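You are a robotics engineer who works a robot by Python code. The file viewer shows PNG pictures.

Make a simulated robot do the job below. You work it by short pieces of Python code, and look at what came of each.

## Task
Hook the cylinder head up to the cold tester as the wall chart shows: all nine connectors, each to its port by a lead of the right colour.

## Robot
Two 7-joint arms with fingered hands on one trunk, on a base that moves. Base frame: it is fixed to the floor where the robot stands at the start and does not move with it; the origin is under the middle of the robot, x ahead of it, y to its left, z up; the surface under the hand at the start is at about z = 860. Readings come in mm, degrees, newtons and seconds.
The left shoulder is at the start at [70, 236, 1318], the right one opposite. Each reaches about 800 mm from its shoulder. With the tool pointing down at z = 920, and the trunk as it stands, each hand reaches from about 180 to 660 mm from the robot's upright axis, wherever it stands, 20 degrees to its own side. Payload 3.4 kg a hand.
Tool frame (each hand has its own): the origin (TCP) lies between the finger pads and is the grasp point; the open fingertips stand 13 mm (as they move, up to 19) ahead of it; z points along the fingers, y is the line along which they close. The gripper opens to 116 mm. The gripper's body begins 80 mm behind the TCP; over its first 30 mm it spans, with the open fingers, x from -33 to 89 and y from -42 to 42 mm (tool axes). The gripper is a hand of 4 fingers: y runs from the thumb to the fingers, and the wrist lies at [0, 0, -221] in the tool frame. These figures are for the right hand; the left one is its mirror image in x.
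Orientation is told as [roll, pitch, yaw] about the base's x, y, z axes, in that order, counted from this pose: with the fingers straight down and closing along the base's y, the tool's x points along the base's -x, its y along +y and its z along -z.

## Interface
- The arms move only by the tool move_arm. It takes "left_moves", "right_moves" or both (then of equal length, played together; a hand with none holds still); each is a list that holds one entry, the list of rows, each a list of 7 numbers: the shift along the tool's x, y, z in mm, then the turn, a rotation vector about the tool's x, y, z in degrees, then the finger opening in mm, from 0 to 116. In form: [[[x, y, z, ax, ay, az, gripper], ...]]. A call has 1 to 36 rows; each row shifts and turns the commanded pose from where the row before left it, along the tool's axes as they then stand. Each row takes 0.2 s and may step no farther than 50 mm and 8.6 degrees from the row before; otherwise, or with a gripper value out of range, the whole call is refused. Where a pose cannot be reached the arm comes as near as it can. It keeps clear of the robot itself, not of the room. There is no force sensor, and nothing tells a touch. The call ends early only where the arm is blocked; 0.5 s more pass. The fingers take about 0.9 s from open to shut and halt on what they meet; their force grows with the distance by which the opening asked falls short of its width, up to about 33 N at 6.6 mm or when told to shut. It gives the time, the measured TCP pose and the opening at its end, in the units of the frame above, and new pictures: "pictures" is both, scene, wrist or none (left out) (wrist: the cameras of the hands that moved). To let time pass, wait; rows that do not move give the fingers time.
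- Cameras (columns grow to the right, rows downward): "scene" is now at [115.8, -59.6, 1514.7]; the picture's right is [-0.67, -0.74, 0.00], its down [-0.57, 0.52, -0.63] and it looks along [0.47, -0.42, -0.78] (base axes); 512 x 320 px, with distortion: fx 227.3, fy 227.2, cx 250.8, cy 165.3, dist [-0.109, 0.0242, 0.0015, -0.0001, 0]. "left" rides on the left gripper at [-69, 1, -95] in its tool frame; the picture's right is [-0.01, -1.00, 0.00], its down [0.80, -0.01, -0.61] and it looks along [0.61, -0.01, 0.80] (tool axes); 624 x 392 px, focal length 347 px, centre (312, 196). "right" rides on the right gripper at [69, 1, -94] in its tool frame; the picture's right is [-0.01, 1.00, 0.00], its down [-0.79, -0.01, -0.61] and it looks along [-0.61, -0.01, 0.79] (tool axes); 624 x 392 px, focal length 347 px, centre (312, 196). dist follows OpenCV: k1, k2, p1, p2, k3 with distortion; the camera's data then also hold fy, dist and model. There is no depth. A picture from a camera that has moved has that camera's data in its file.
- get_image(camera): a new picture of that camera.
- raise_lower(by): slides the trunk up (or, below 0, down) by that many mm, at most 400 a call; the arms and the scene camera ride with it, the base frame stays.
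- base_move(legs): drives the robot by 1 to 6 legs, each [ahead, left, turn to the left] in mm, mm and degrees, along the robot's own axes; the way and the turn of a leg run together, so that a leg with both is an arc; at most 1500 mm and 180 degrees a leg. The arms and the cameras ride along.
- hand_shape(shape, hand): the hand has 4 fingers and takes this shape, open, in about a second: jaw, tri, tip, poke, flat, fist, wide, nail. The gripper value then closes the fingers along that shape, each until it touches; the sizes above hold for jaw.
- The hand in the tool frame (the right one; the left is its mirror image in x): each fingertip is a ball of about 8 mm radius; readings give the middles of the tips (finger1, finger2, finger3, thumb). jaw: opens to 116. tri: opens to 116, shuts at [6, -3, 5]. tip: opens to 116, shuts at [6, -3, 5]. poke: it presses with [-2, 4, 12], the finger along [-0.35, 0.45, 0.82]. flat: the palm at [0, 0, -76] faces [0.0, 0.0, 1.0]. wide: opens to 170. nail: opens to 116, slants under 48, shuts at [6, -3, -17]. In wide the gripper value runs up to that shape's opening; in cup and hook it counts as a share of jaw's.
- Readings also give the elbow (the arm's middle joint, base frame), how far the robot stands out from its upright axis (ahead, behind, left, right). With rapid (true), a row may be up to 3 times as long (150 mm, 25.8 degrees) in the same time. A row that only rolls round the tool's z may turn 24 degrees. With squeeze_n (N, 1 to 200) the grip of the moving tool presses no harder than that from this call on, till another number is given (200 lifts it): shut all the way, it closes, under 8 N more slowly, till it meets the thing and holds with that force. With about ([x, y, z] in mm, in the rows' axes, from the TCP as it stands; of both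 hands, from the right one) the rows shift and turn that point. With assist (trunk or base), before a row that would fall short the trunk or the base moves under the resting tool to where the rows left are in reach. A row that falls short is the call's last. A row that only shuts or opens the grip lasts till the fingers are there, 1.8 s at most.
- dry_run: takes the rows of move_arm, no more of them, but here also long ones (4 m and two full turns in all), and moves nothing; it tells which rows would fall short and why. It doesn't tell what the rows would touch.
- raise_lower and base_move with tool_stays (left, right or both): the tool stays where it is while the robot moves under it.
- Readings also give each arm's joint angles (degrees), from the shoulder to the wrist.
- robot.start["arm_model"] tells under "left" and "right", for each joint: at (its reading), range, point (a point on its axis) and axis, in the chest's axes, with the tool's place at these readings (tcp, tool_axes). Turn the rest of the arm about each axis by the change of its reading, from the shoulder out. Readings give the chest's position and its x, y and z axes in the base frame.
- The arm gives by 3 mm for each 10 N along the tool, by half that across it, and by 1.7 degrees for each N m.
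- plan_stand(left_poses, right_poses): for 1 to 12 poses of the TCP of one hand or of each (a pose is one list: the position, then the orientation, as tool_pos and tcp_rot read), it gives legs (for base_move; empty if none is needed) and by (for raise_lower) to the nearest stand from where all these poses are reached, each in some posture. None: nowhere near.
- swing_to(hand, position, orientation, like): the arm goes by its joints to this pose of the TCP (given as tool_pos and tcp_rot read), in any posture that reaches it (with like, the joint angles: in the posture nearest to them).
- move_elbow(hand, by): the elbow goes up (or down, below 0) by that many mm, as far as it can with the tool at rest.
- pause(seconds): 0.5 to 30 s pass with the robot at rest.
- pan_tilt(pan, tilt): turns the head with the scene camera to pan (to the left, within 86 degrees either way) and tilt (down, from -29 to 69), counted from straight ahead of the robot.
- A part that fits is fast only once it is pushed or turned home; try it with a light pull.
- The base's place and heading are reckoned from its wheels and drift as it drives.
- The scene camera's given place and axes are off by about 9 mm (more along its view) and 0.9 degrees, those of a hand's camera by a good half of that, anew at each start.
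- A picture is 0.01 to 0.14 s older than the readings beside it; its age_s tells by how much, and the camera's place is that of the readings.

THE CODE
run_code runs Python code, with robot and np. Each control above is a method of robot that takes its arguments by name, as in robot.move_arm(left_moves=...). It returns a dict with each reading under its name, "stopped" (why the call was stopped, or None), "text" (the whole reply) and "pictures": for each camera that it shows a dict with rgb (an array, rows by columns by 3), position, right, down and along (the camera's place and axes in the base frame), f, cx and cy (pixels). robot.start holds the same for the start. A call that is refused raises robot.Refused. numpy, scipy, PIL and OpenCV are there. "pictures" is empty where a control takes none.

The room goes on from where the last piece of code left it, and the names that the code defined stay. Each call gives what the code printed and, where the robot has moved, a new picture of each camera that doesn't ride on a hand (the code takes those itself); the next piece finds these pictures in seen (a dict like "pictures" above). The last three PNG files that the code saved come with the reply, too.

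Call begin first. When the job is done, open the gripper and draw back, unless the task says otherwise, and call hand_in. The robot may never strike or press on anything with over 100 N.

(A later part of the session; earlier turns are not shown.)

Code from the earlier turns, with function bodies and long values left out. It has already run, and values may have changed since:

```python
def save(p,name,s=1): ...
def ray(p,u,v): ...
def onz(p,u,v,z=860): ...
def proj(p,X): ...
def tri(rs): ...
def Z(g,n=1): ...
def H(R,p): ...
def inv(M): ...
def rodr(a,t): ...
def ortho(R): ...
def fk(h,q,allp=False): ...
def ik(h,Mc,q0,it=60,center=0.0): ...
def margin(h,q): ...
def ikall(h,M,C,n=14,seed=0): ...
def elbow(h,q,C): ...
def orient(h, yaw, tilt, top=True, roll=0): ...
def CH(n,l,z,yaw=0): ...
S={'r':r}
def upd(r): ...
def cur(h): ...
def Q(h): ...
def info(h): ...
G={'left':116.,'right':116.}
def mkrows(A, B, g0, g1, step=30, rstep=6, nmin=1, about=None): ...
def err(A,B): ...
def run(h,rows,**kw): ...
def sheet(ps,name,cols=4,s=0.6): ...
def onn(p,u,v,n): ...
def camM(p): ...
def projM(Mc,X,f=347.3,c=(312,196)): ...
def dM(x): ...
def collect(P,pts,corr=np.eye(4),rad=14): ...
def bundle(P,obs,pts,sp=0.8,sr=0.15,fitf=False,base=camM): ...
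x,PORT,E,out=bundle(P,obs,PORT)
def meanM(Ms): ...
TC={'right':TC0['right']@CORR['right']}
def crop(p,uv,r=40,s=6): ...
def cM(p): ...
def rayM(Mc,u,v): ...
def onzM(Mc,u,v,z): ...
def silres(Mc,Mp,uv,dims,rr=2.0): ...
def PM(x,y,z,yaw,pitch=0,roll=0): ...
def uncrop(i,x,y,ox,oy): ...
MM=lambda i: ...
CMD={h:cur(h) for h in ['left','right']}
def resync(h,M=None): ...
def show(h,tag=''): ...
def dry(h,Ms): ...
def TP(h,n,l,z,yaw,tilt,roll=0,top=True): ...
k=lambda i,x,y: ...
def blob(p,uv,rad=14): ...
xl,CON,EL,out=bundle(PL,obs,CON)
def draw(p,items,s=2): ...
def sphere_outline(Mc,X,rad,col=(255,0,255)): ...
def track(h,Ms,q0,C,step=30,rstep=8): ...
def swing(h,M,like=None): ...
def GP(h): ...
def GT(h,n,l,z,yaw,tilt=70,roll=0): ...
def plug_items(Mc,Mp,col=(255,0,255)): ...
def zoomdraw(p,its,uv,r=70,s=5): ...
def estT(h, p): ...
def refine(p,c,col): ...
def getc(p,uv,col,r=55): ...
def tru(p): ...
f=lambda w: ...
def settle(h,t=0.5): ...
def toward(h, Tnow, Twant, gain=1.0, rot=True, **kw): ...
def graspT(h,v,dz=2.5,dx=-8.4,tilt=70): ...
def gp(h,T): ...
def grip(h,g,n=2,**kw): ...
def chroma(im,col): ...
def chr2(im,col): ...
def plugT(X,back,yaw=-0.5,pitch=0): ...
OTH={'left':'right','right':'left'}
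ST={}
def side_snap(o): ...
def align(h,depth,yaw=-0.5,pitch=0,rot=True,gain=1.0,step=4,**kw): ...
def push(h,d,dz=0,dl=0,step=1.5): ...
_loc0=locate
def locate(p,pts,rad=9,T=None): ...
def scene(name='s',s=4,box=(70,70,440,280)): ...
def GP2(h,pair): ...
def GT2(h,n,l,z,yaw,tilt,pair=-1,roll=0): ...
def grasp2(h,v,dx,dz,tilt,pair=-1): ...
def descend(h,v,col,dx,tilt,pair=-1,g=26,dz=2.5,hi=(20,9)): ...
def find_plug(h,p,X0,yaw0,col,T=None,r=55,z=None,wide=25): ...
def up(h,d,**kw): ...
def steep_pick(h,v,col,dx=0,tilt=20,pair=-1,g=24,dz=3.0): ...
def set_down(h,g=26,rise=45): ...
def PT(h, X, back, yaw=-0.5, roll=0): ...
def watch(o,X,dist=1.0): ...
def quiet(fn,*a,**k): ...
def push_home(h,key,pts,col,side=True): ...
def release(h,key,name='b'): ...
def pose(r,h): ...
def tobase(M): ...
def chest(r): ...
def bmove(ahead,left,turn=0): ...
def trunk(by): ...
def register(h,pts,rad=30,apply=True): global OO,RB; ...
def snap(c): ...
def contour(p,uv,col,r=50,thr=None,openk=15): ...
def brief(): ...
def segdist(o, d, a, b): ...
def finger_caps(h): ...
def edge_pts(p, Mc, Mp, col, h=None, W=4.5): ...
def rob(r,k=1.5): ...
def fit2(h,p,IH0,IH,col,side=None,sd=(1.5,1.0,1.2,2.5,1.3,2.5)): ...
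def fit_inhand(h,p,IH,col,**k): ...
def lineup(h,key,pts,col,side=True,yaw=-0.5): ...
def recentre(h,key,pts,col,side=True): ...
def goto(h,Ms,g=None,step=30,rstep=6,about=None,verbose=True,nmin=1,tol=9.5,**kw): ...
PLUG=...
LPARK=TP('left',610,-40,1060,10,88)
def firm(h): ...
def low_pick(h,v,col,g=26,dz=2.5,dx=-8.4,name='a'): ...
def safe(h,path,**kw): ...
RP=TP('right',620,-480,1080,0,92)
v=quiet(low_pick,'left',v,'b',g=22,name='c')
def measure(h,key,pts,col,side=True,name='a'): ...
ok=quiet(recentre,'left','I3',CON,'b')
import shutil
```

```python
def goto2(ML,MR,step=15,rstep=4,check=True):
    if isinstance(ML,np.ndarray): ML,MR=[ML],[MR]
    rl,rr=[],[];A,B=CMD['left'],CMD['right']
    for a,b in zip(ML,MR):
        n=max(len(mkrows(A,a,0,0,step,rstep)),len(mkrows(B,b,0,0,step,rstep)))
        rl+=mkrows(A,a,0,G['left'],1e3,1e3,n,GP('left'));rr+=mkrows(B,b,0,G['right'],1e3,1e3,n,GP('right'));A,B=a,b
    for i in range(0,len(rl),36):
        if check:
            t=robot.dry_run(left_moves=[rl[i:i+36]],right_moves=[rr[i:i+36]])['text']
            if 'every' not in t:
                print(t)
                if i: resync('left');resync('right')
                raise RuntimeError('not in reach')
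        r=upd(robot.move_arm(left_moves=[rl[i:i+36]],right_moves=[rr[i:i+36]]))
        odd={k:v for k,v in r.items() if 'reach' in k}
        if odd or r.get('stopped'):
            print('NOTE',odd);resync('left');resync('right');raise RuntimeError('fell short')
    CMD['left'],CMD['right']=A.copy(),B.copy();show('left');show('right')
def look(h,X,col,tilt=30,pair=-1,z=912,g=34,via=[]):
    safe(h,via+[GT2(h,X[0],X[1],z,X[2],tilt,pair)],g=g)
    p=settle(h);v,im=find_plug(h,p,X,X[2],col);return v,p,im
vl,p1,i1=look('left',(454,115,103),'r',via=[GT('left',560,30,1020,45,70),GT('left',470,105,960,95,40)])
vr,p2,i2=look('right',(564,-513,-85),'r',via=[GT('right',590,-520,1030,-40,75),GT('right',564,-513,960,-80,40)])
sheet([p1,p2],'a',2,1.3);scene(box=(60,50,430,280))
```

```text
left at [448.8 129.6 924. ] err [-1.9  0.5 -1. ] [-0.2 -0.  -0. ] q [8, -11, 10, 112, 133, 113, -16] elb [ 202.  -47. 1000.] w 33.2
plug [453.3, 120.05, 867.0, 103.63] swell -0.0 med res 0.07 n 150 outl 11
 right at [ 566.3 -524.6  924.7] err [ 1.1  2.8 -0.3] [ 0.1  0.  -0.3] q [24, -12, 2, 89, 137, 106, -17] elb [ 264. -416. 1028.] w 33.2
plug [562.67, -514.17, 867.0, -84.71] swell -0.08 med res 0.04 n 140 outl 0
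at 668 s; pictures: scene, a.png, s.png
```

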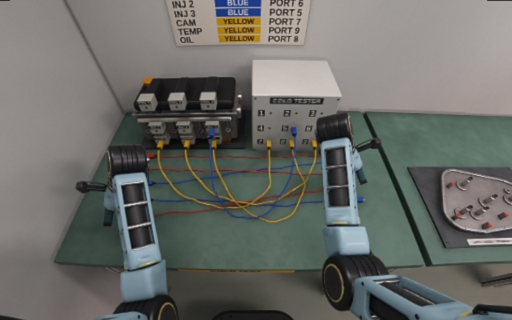

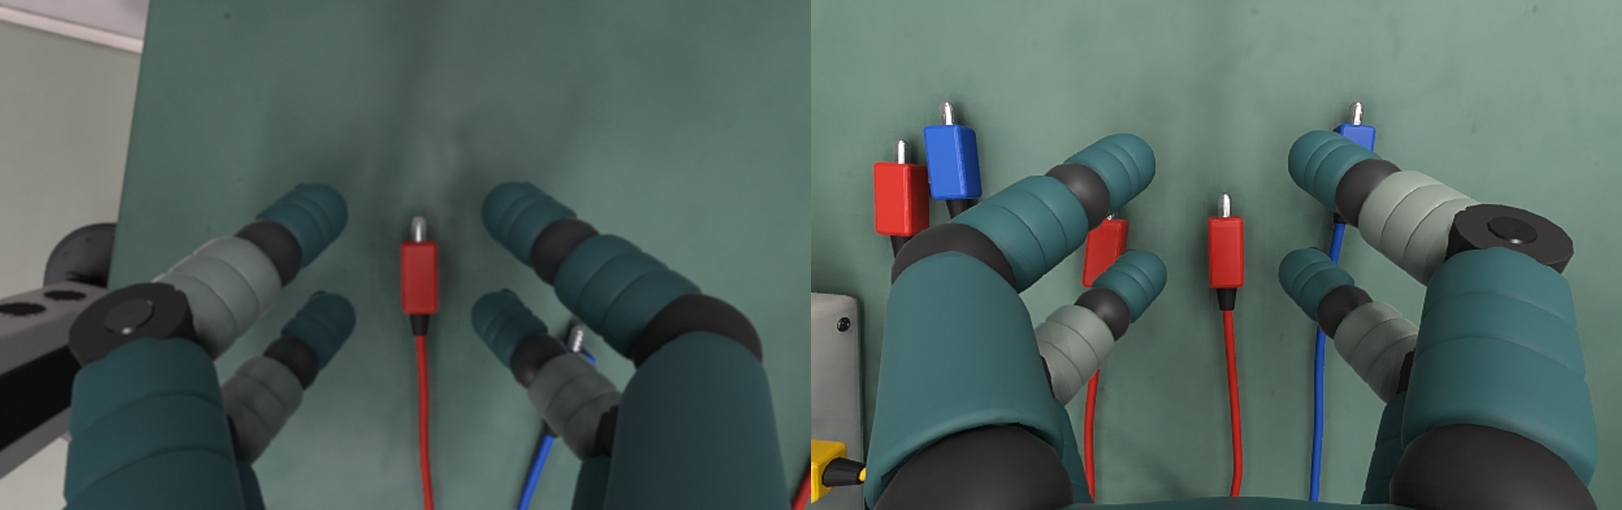

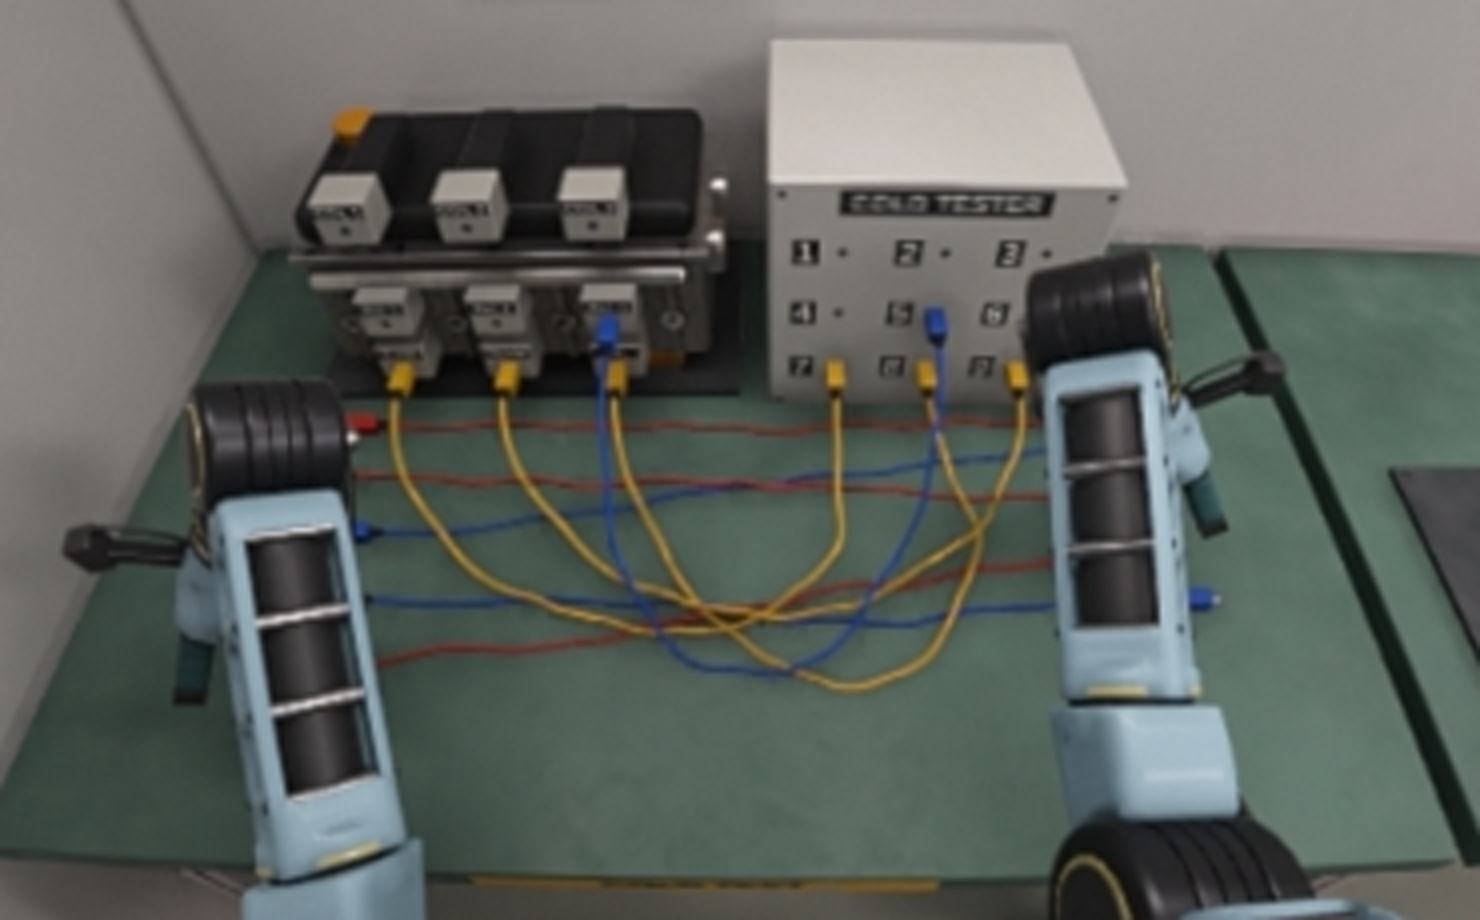

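```python
def steep_pick(h,v,col,dx=0,tilt=20,pair=-1,g=24,dz=3.0):
    v,p=descend(h,v,col,dx,tilt,pair,g,dz)
    firm(h);p2=settle(h);S['zc_'+h]=gp(h,CMD[h])[2];S['pk'+h]=[p,p2]
    return v
vl=quiet(steep_pick,'left',vl,'r',0,30);print(S['log'][-330:])
vr=quiet(steep_pick,'right',vr,'r',0,30);print(S['log'][-330:])
sheet([crop(q,(320,200),(100,110),2) for q in S['pkleft']+S['pkright']],'a',4,1)
goto2(GT('left',453,116,878,100,30),GT('right',560,-511,878,-82,30))
trunk(65)
show('left');show('right');scene(box=(60,60,430,290))
```

```text
, 11, 106, 135, 107, -11] elb [187. -49. 999.] w 23.9
grip 17 16.9 [[-19.0, 16.1, 3.5], [18.8, 15.8, 4.6], [19.1, -16.2, 5.1], [-18.7, -17.2, 5.1]]
grip 7 6.7 [[-19.8, 11.6, 5.4], [18.9, 14.0, 5.4], [18.9, -13.0, 5.0], [-19.0, -11.9, 4.8]]
grip 4 6.3 [[-19.1, 3.7, 1.8], [19.4, 13.3, 4.4], [18.7, -10.4, 4.2], [-17.9, -7.0, 2.4]]

8.7, 16.7, 4.9], [-19.2, -16.1, 5.6], [17.9, -17.3, 5.3]]
grip 7 7.8 [[19.4, 11.5, 4.6], [-18.9, 14.5, 6.4], [-19.0, -13.0, 5.1], [17.4, -12.0, 5.2]]
grip 4 4.0 [[19.3, 8.4, 4.9], [-18.7, 13.2, 5.9], [-19.0, -13.0, 5.1], [17.8, -9.1, 3.7]]
grip 1 1.6 [[18.9, 4.9, 4.3], [-18.5, 11.6, 4.7], [-19.0, -10.8, 4.7], [18.5, -4.0, 2.6]]

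 left at [451.2 130.4 891.6] err [ 0.6  0.7 -0.2] [ 0.  -0.2 -0. ] q [5, -11, 10, 109, 136, 106, -14] elb [186. -42. 995.] w 6.6
 right at [ 560.5 -522.8  891.1] err [-1.5  2.  -0.7] [ 0.1  0.3 -0.4] q [20, -10, -1, 88, 140, 102, -15] elb [ 251. -424. 1020.] w 1.6
chest [  62.9 -230.4 1327.3]
 left at [451.2 129.3 954.1] err [0. 0. 0.] [0. 0. 0.] q [5, -11, 10, 109, 136, 107, -14] elb [ 183.  -42. 1062.] w 6.6
 right at [ 561.  -523.   956.4] err [0. 0. 0.] [0. 0. 0.] q [20, -9, -1, 88, 141, 102, -15] elb [ 248. -424. 1083.] w 1.6
at 694 s; pictures: scene, a.png, s.png
```

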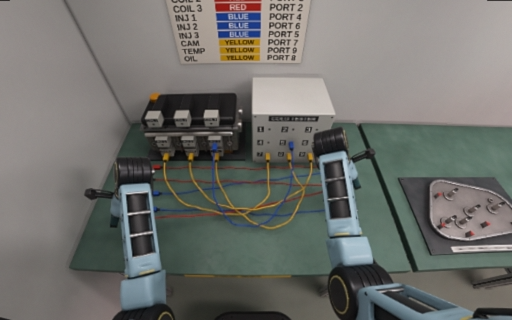

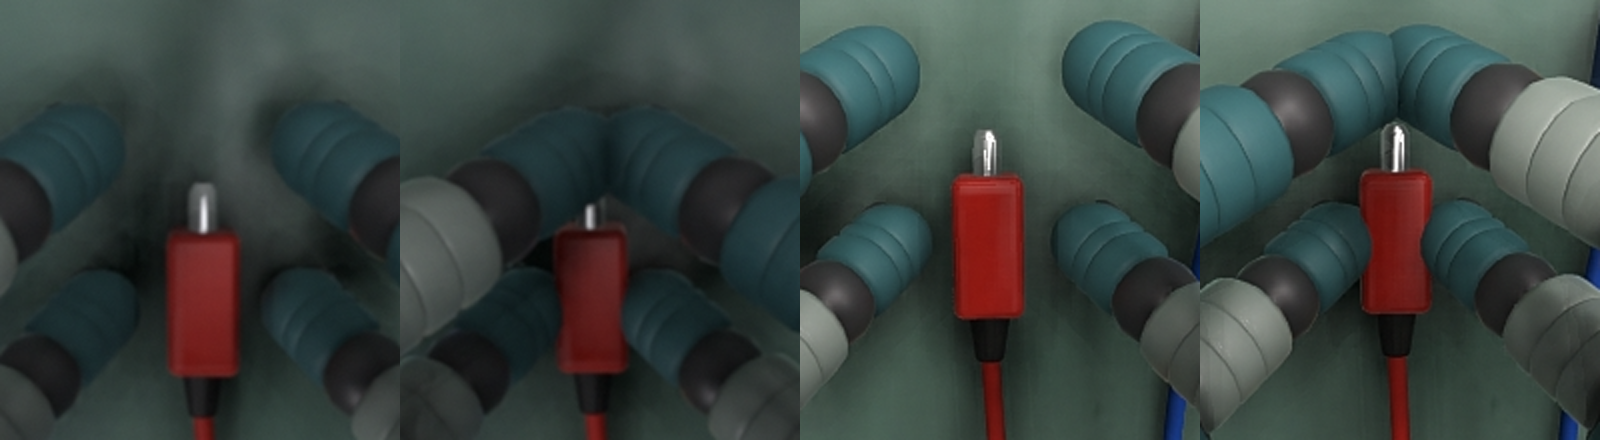

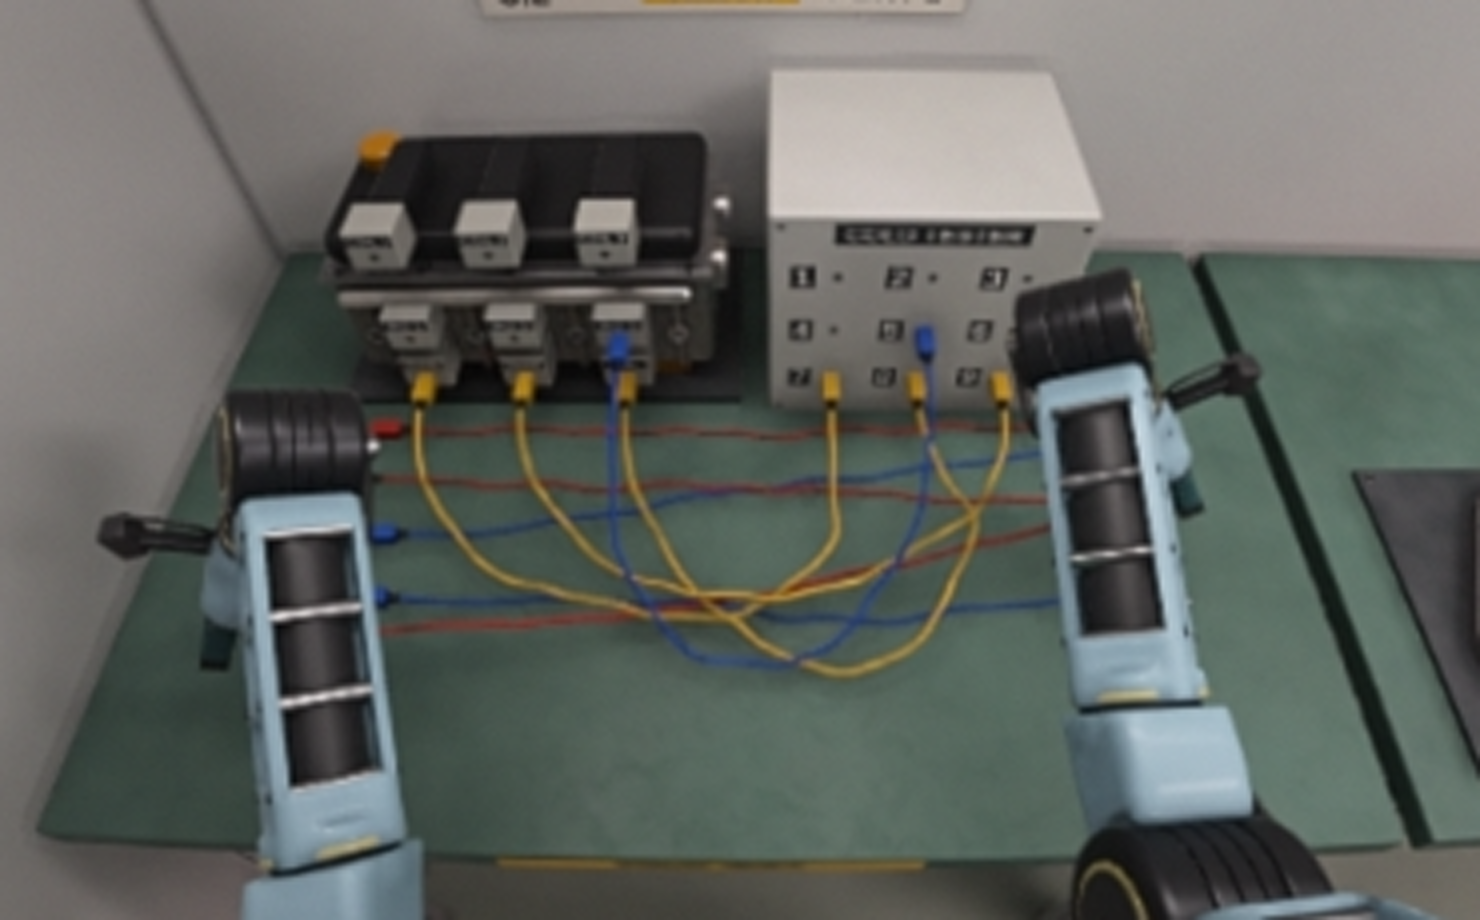

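```python
def gq(h): return gp(h,CMD[h])
zl,zr=gq('left')[2],gq('right')[2];print(gq('left'),gq('right'))
goto2(GT('left',465,118,zl,92,35),GT('right',480,-519,zr,-88,35))
a=snap('scene');bmove(-50,0);b=snap('scene');bmove(-45,0);c=snap('scene')
print(gq('left'),gq('right'))
sheet([q['rgb'][110:290,110:400] for q in (a,b,c)],'a',1,3.2)
```

```text
[453.6 115.5 940.3] [ 559.1 -509.2  942.6]
 left at [464.8 131.6 956.5] err [0.3 0.9 1.2] [-0.1  0.2  0.2] q [4, -9, 6, 108, 134, 103, -17] elb [ 175.  -34. 1061.] w 6.6
 right at [ 480.1 -530.7  959.9] err [-0.4  1.   2.3] [ 0.2 -0.2  0.3] q [4, -9, -5, 105, 134, 106, -12] elb [ 182. -420. 1064.] w 1.6
chest [  13.6 -231.  1328.9] yaw -0.1
chest [ -31.2 -231.3 1328.2] yaw -0.2
[370.  120.4 941.6] [ 387.1 -517.8  943.5]
at 701 s; pictures: scene, a.png
```

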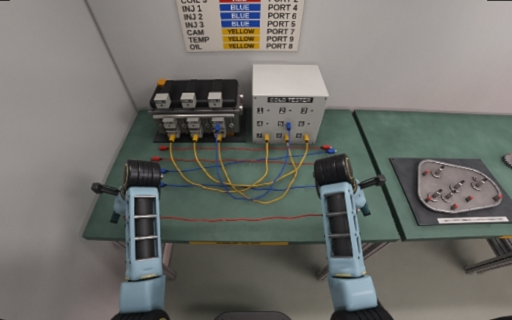

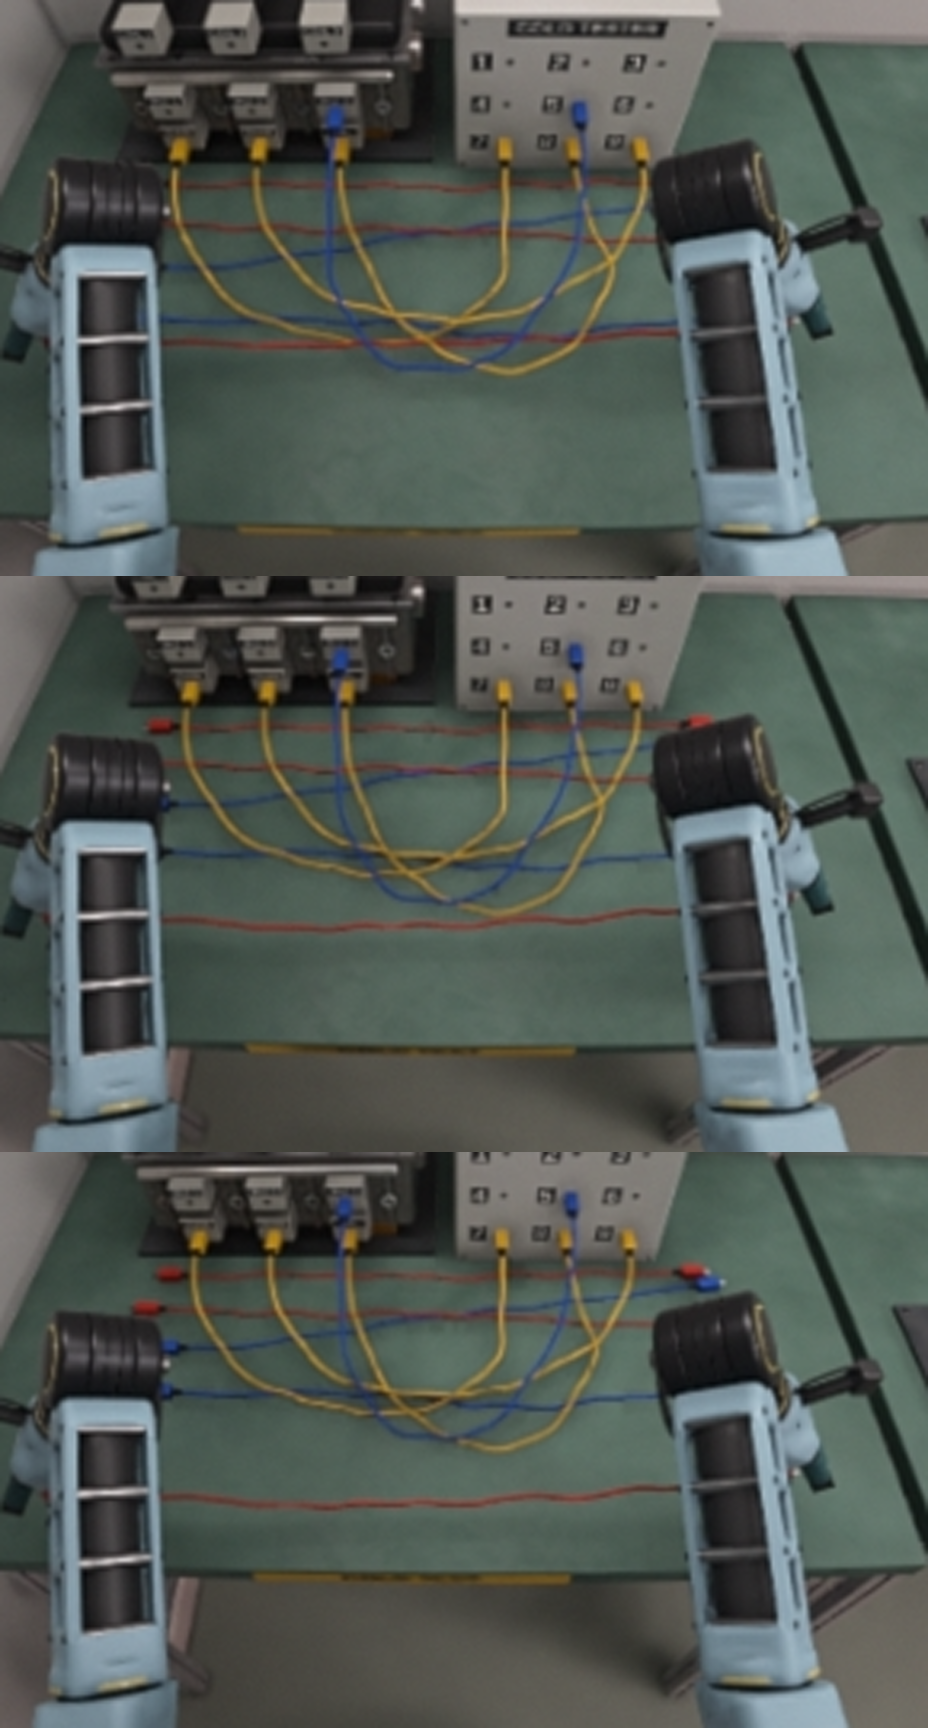

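```python
def lay(L_,R_,tl=30,tr=30,pl=-1,pr=-1):
    f=lambda h,X,t,pr_,z:GT2(h,X[0],X[1],z,X[2],t,pr_)
    z=max(gq('left')[2],900)
    goto2([f('left',L_,tl,pl,z),f('left',L_,tl,pl,876)],[f('right',R_,tr,pr,z),f('right',R_,tr,pr,876)],step=12)
    for h,X,t,q in(('left',L_,tl,pl),('right',R_,tr,pr)):
        p=settle(h);toward(h,p['T'],f(h,X,t,q,870.8),step=3,rot=False,verbose=False);quiet(grip,h,26)
    goto2(H(np.eye(3),[0,0,50])@CMD['left'],H(np.eye(3),[0,0,50])@CMD['right'])
    out=[]
    for h,X in(('left',L_),('right',R_)):
        p=settle(h);v,im=find_plug(h,p,X,X[2],ST['col']);out.append(v)
    return out
ST['col']='r'
PLUG['r3L'],PLUG['r3R']=lay((364,118,88),(364,-520,-88))
scene(box=(70,90,430,290))
```

```text
left at [365.8 132.3 888.8] err [ 1.3 -0.1 -0.2] [-0.3  0.3  0.1] q [-1, -10, 10, 102, 142, 92, -17] elb [  62.  -37. 1059.] w 6.6
 right at [ 365.8 -534.4  888.1] err [ 1.3  0.  -0.9] [-0.1 -0.2 -0.2] q [-2, -10, -1, 102, 140, 97, -7] elb [  57. -425. 1054.] w 1.6
 left at [363.9 130.1 934.8] err [ 1.1 -1.2 -0.8] [-0.2  0.1  0.1] q [0, -10, 9, 110, 141, 99, -21] elb [  67.  -36. 1059.] w 26.8
 right at [ 361.8 -533.9  933.8] err [-1.2 -0.3 -0.2] [-0.1 -0.2 -0.2] q [-1, -10, -2, 109, 138, 103, -12] elb [  59. -419. 1059.] w 26.7
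plug [362.27, 121.22, 867.0, 93.69] swell -0.02 med res 0.08 n 141 outl 9
plug [362.43, -520.15, 867.0, -87.69] swell -0.05 med res 0.04 n 135 outl 1
at 710 s; pictures: scene, s.png
```

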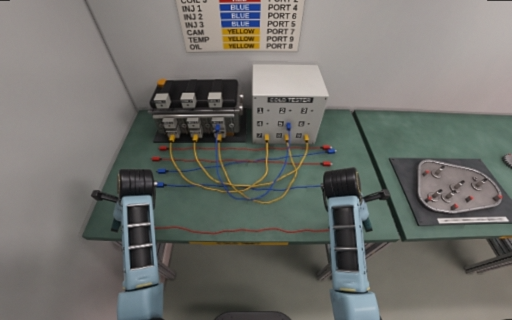

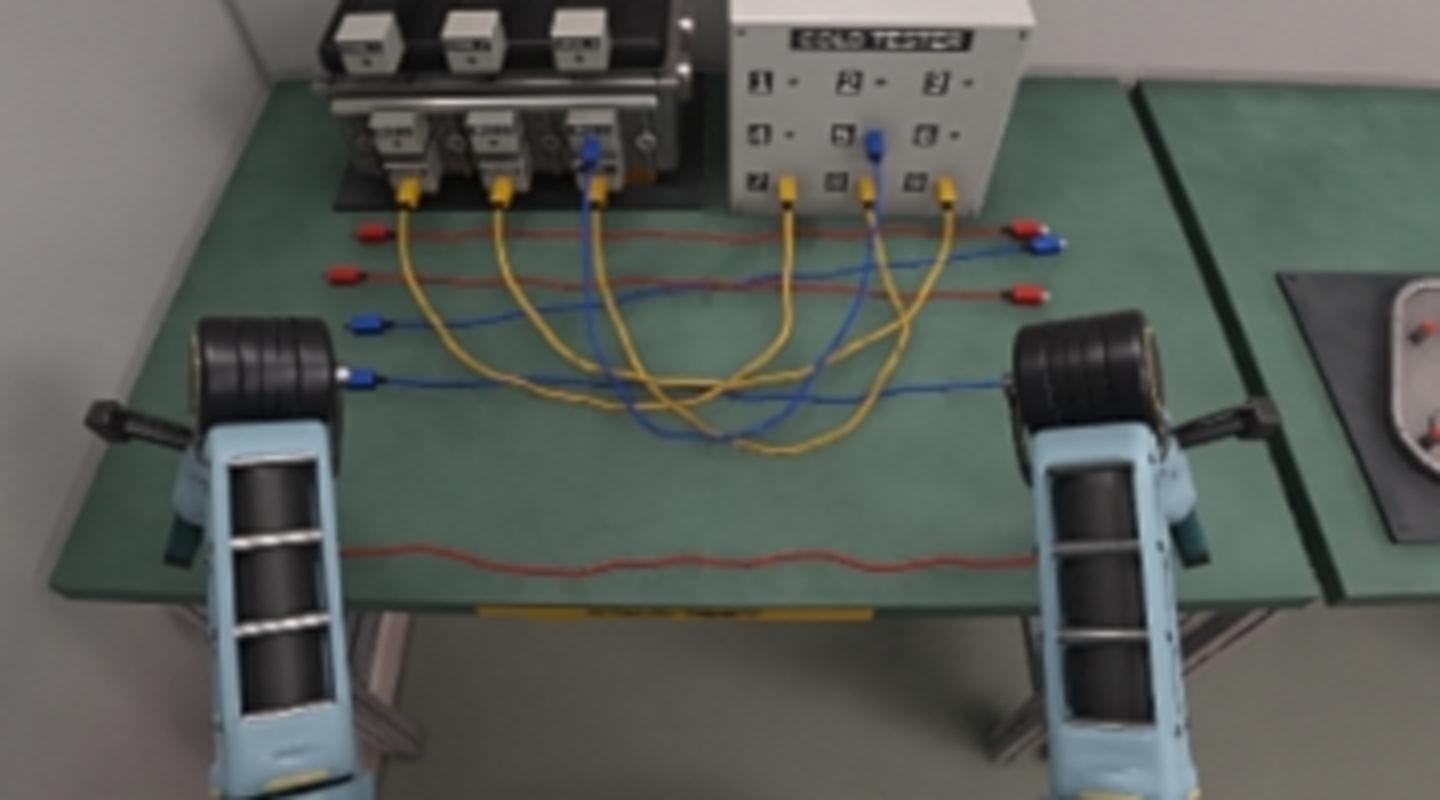

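```python
ps=snap('scene')
for nm,(u,vv) in dict(footR=(321,281),footL=(172,278),baseF=(250,310)).items(): print(nm,onz(ps,u,vv,0 if nm!='baseF' else 250))
bmove(130,0)
vl,p1,i1=look('left',(633,137,90),'r',tilt=30,via=[GT2('left',580,135,930,90,30)])
vr,p2,i2=look('right',(612,-508,-94),'r',tilt=25,via=[GT2('right',580,-512,930,-92,25)])
sheet([p1,p2],'a',2,1.3)
```

```text
footR [ 370.7 -669.9    0. ]
footL [388.5 264.7   0. ]
baseF [ 197.6 -227.2  250. ]
chest [  99.4 -231.4 1327.6] yaw -0.1
 left at [632.1 150.7 923.5] err [-0.9 -0.7 -1.5] [-0.1  0.  -0.1] q [30, -4, 12, 68, 141, 91, -12] elb [ 331.  -11. 1106.] w 34.5
plug [638.7, 133.77, 867.0, 89.09] swell -0.04 med res 0.04 n 129 outl 15
 right at [ 610.8 -524.1  923.2] err [-0.1 -0.6 -0.5] [ 0.1  0.3 -0.1] q [27, -10, 6, 74, 142, 100, -4] elb [ 315. -423. 1098.] w 34.0
plug [611.0, -509.06, 867.0, -94.51] swell -0.04 med res 0.04 n 143 outl 8
at 717 s; pictures: scene, a.png
```

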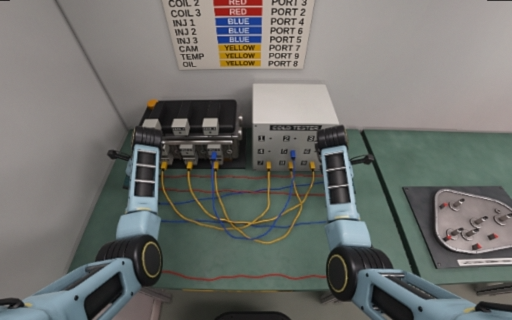

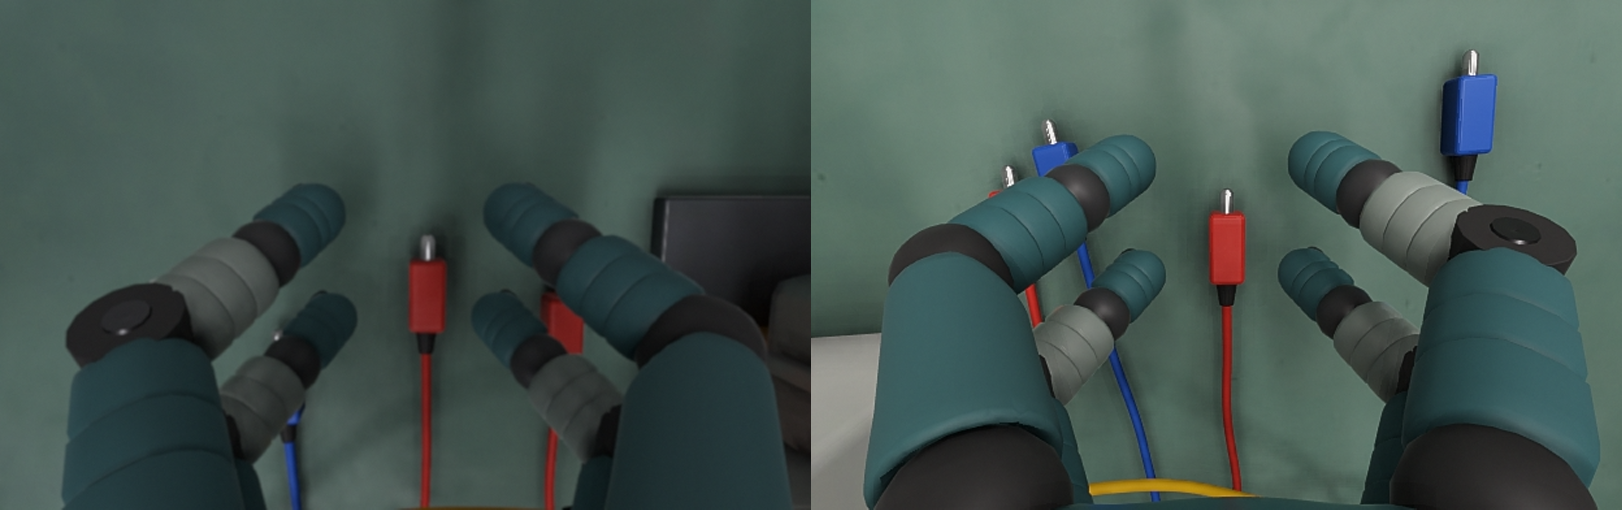

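```python
def draw_out(vl,vr,tl=30,tr=30,pl=-1,pr=-1,nend=385,span=638,lc=None):
    lc=(vl[1]+vr[1])/2 if lc is None else lc
    n0=min(vl[0],vr[0]);Ls=[];Rs=[];pics=[]
    k=lambda a,b,s:a+(b-a)*s
    Ls.append(GT2('left',vl[0],vl[1]-2,892,vl[3],tl,pl));Rs.append(GT2('right',vr[0],vr[1]+2,892,vr[3],tr,pr))
    c=chest(S['r'])[0,3];nm=min(n0-10,c+470)
    if n0>660:
        Ls.append(GT2('left',630,lc+span/2,905,90,tl,pl));Rs.append(GT2('right',630,lc-span/2,905,-90,tr,pr))
    Ls.append(GT2('left',nm,lc+span/2,942,90,tl,pl));Rs.append(GT2('right',nm,lc-span/2,942,-90,tr,pr))
    goto2(Ls,Rs,step=10);pics.append(snap('scene'))
    d=nm-nend
    bmove(-d*0.55,0);pics.append(snap('scene'));bmove(-d*0.45,0);pics.append(snap('scene'))
    sheet([q['rgb'][110:290,110:400] for q in pics],'b',3,2)
    print(gq('left'),gq('right'))
vl=quiet(steep_pick,'left',vl,'r',0,30);print(S['log'][-100:])
vr=quiet(steep_pick,'right',vr,'r',0,25);print(S['log'][-100:])
sheet([crop(q,(320,200),(100,110),2) for q in S['pkleft']+S['pkright']],'a',4,1)
draw_out(vl,vr,30,25,lc=-200)
```

```text
7, 4.3]]
grip 7 13.6 [[-18.5, 3.0, 0.0], [18.5, 12.1, 3.4], [18.6, -11.0, 2.9], [-18.8, -6.6, 0.6]]

, 5.5]]
grip 7 11.9 [[18.6, 4.0, -0.1], [-19.0, 13.0, 3.5], [-18.7, -11.0, 3.5], [18.6, -6.2, 0.5]]

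 left at [567.7 131.8 955.2] err [-0.6 -1.6  0.2] [-0.1 -0.2 -0.1] q [17, -8, 10, 94, 139, 101, -18] elb [ 272.  -27. 1074.] w 13.6
 right at [ 568.7 -536.3  952.2] err [ 0.4 -1.8 -1.5] [-0.1  0.  -0.1] q [17, -9, 4, 94, 144, 106, -12] elb [ 269. -430. 1074.] w 11.9
chest [   2.2 -230.2 1328.5] yaw -0.2
chest [ -77.7 -230.9 1327.3] yaw -0.3
[390.6 119.1 942. ] [ 389.7 -520.4  938.4]
at 759 s; pictures: scene, a.png, b.png
```

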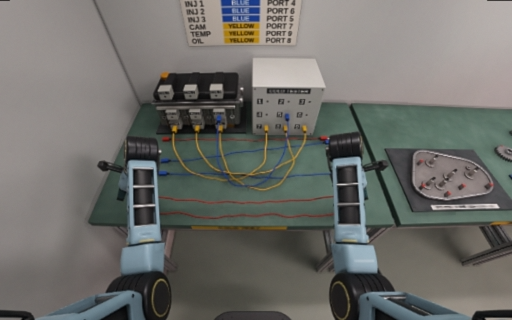

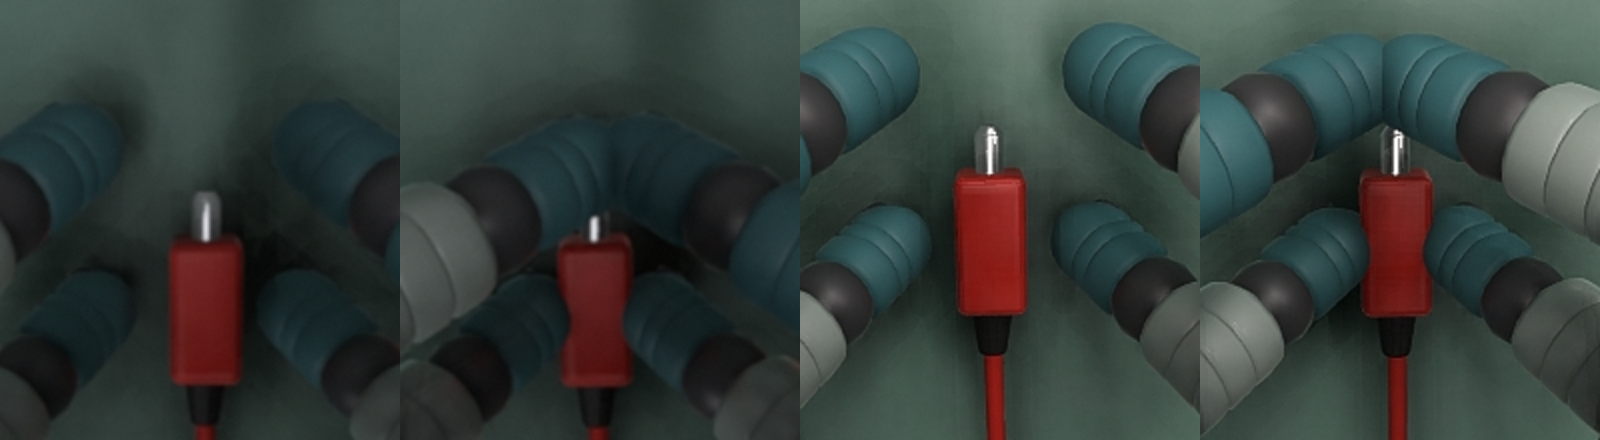

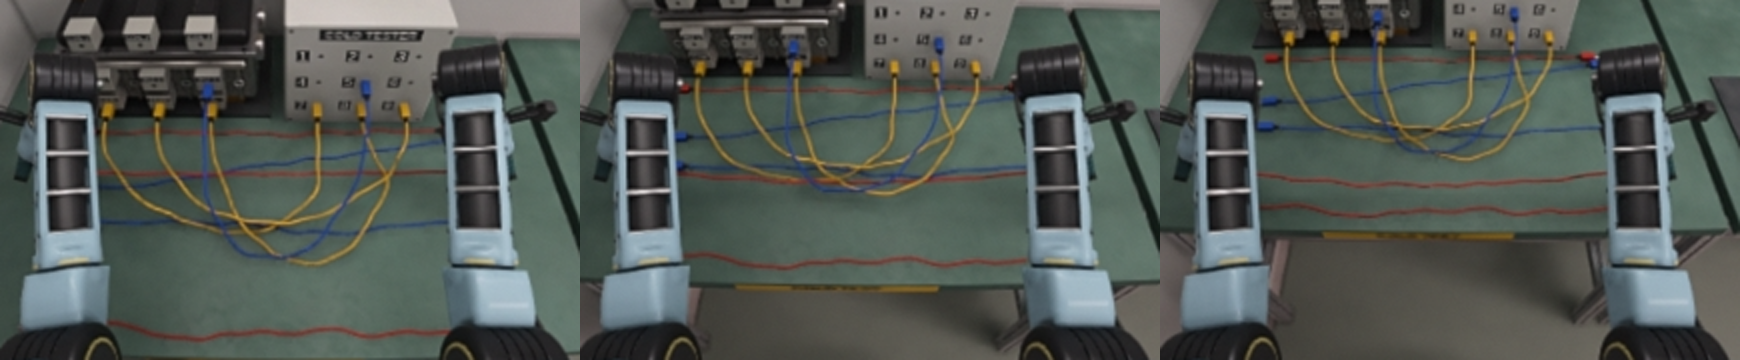

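```python
def lay(L_,R_,tl=30,tr=30,pl=-1,pr=-1,nmid=None):
    f=lambda h,X,t,pr_,z:GT2(h,X[0],X[1],z,X[2],t,pr_)
    Ls,Rs=[],[]
    if nmid is not None:
        lc=(L_[1]+R_[1])/2
        for z in(935,897):
            Ls.append(f('left',(nmid,lc+319,90),tl,pl,z));Rs.append(f('right',(nmid,lc-319,-90),tr,pr,z))
    for z in(895,876): Ls.append(f('left',L_,tl,pl,z));Rs.append(f('right',R_,tr,pr,z))
    goto2(Ls,Rs,step=12)
    for h,X,t,q in(('left',L_,tl,pl),('right',R_,tr,pr)):
        p=settle(h);toward(h,p['T'],f(h,X,t,q,870.8),step=3,rot=False,verbose=False);quiet(grip,h,26)
    goto2(H(np.eye(3),[0,0,50])@CMD['left'],H(np.eye(3),[0,0,50])@CMD['right'])
    out=[]
    for h,X in(('left',L_),('right',R_)):
        p=settle(h);v,im=find_plug(h,p,X,X[2],ST['col']);out.append(v)
    return out
PLUG['r2L'],PLUG['r2R']=lay((410,116,82),(410,-516,-82),30,25,nmid=388)
scene(box=(70,90,430,290))
bmove(190,0)
safe('right',[GT2('right',620,-560,935,-90,10),GT2('right',640,-545,925,-90,5)],g=60)
p=settle('right');save(p,'a',2)
va,ia=find_plug('right',p,(700,-525),-90,'r');vb,ib=find_plug('right',p,(680,-545),-85,'b')
safe('left',[GT2('left',620,140,930,90,10)],g=60)
p=settle('left');save(p,'b',2);vc,ic=find_plug('left',p,(688,122),90,'r')
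```

```text
left at [414.2 129.3 888.9] err [ 2.2 -1.  -0.1] [ 0.1 -0.   0.1] q [16, -7, 10, 82, 142, 87, -18] elb [  95.  -20. 1074.] w 13.7
 right at [ 411.8 -532.7  889. ] err [-0.4 -1.3  1.3] [-0.1  0.2  0.1] q [16, -8, 4, 82, 146, 93, -13] elb [  96. -430. 1078.] w 11.9
 left at [409.9 128.4 933.1] err [ 0.9 -2.  -0.9] [ 0.1 -0.1  0. ] q [16, -7, 9, 90, 142, 94, -22] elb [  94.  -26. 1075.] w 26.0
 right at [ 411.4 -531.7  931.5] err [-1.3 -1.1 -0.5] [-0.2  0.2 -0. ] q [18, -8, 3, 88, 146, 100, -16] elb [ 100. -429. 1079.] w 27.6
plug [408.33, 114.9, 867.0, 85.81] swell -0.02 med res 0.08 n 143 outl 11
plug [410.23, -518.66, 867.0, -77.95] swell -0.05 med res 0.04 n 136 outl 4
chest [ 113.2 -230.9 1327.9] yaw -0.5
 right at [ 639.9 -564.   932.6] err [-0.1 -0.4  2. ] [ 0.2  0.2 -0.1] q [36, -11, 29, 73, 150, 99, -25] elb [ 359. -434. 1124.] w 59.8
plug [690.69, -525.54, 867.0, -90.19] swell -0.08 med res 0.04 n 80 outl 11
plug [670.19, -540.97, 867.0, -84.09] swell -0.08 med res 0.05 n 129 outl 13
 left at [620.4 157.4 938.3] err [ 0.4 -0.6  1.1] [-0.2 -0.2  0.1] q [33, -8, 32, 80, 148, 98, -31] elb [ 351.  -22. 1112.] w 59.2
plug [695.11, 118.51, 867.0, 90.62] swell -0.15 med res 0.08 n 63 outl 13
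at 778 s; pictures: scene, s.png, a.png, b.png
```

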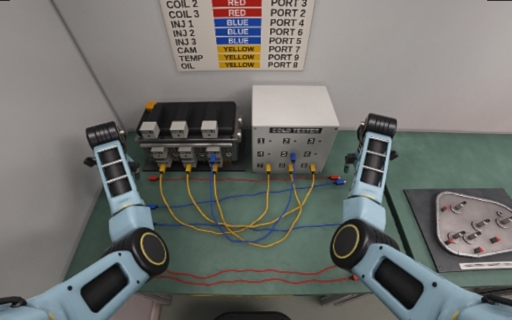

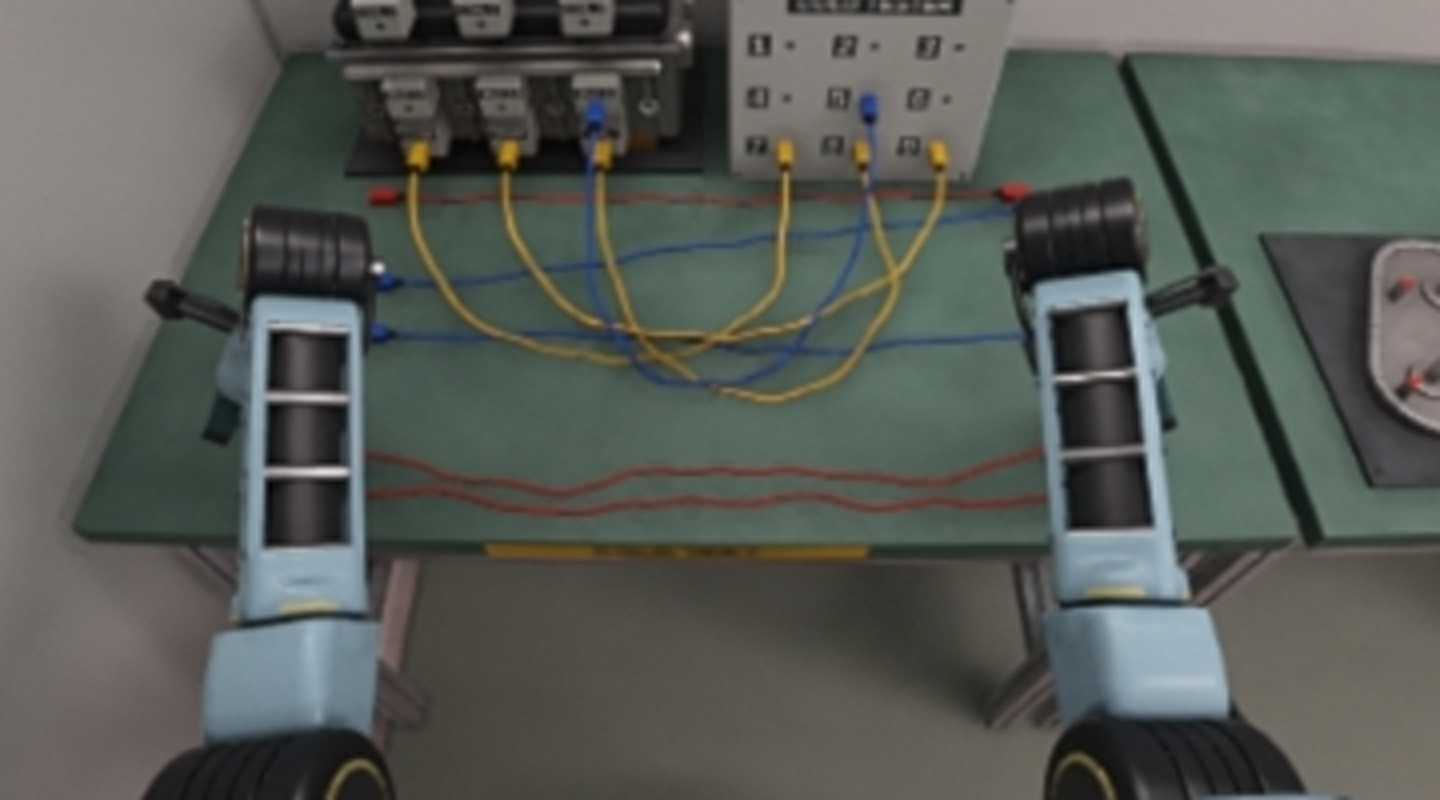

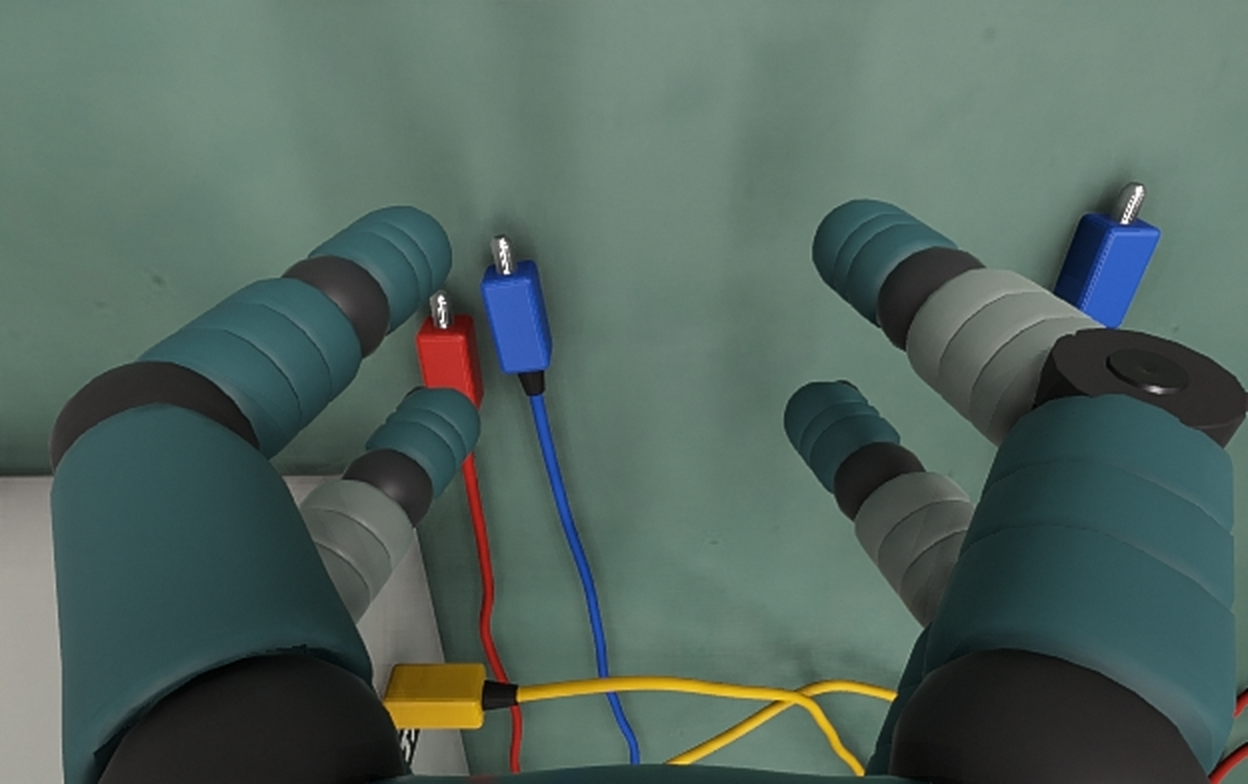

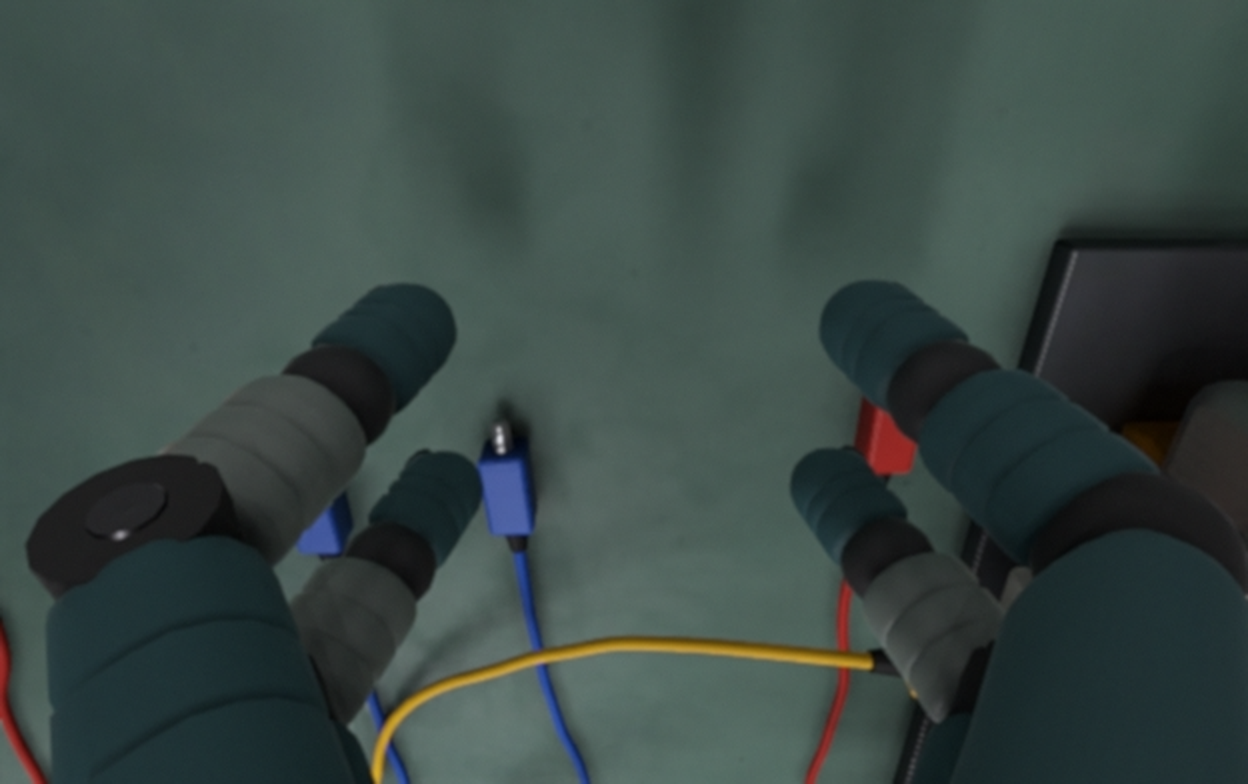

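```python
import inspect
show('left'); show('right')
pl=snap('left'); pr=snap('right'); ps=snap('scene')
save(pl,'a.png',1.5); save(pr,'b.png',1.5); save(ps,'c.png',2)
```

```text
 left at [620.5 157.5 937.8] err [ 0.5 -0.5  0.6] [-0.  -0.   0.1] q [33, -8, 32, 80, 148, 98, -31] elb [ 351.  -21. 1110.] w 59.2
 right at [ 639.9 -563.9  932.4] err [-0.1 -0.3  1.8] [ 0.1  0.1 -0.1] q [36, -11, 29, 73, 150, 99, -25] elb [ 360. -431. 1121.] w 59.8
at 778 s; pictures: a.png.png, b.png.png, c.png.png
```

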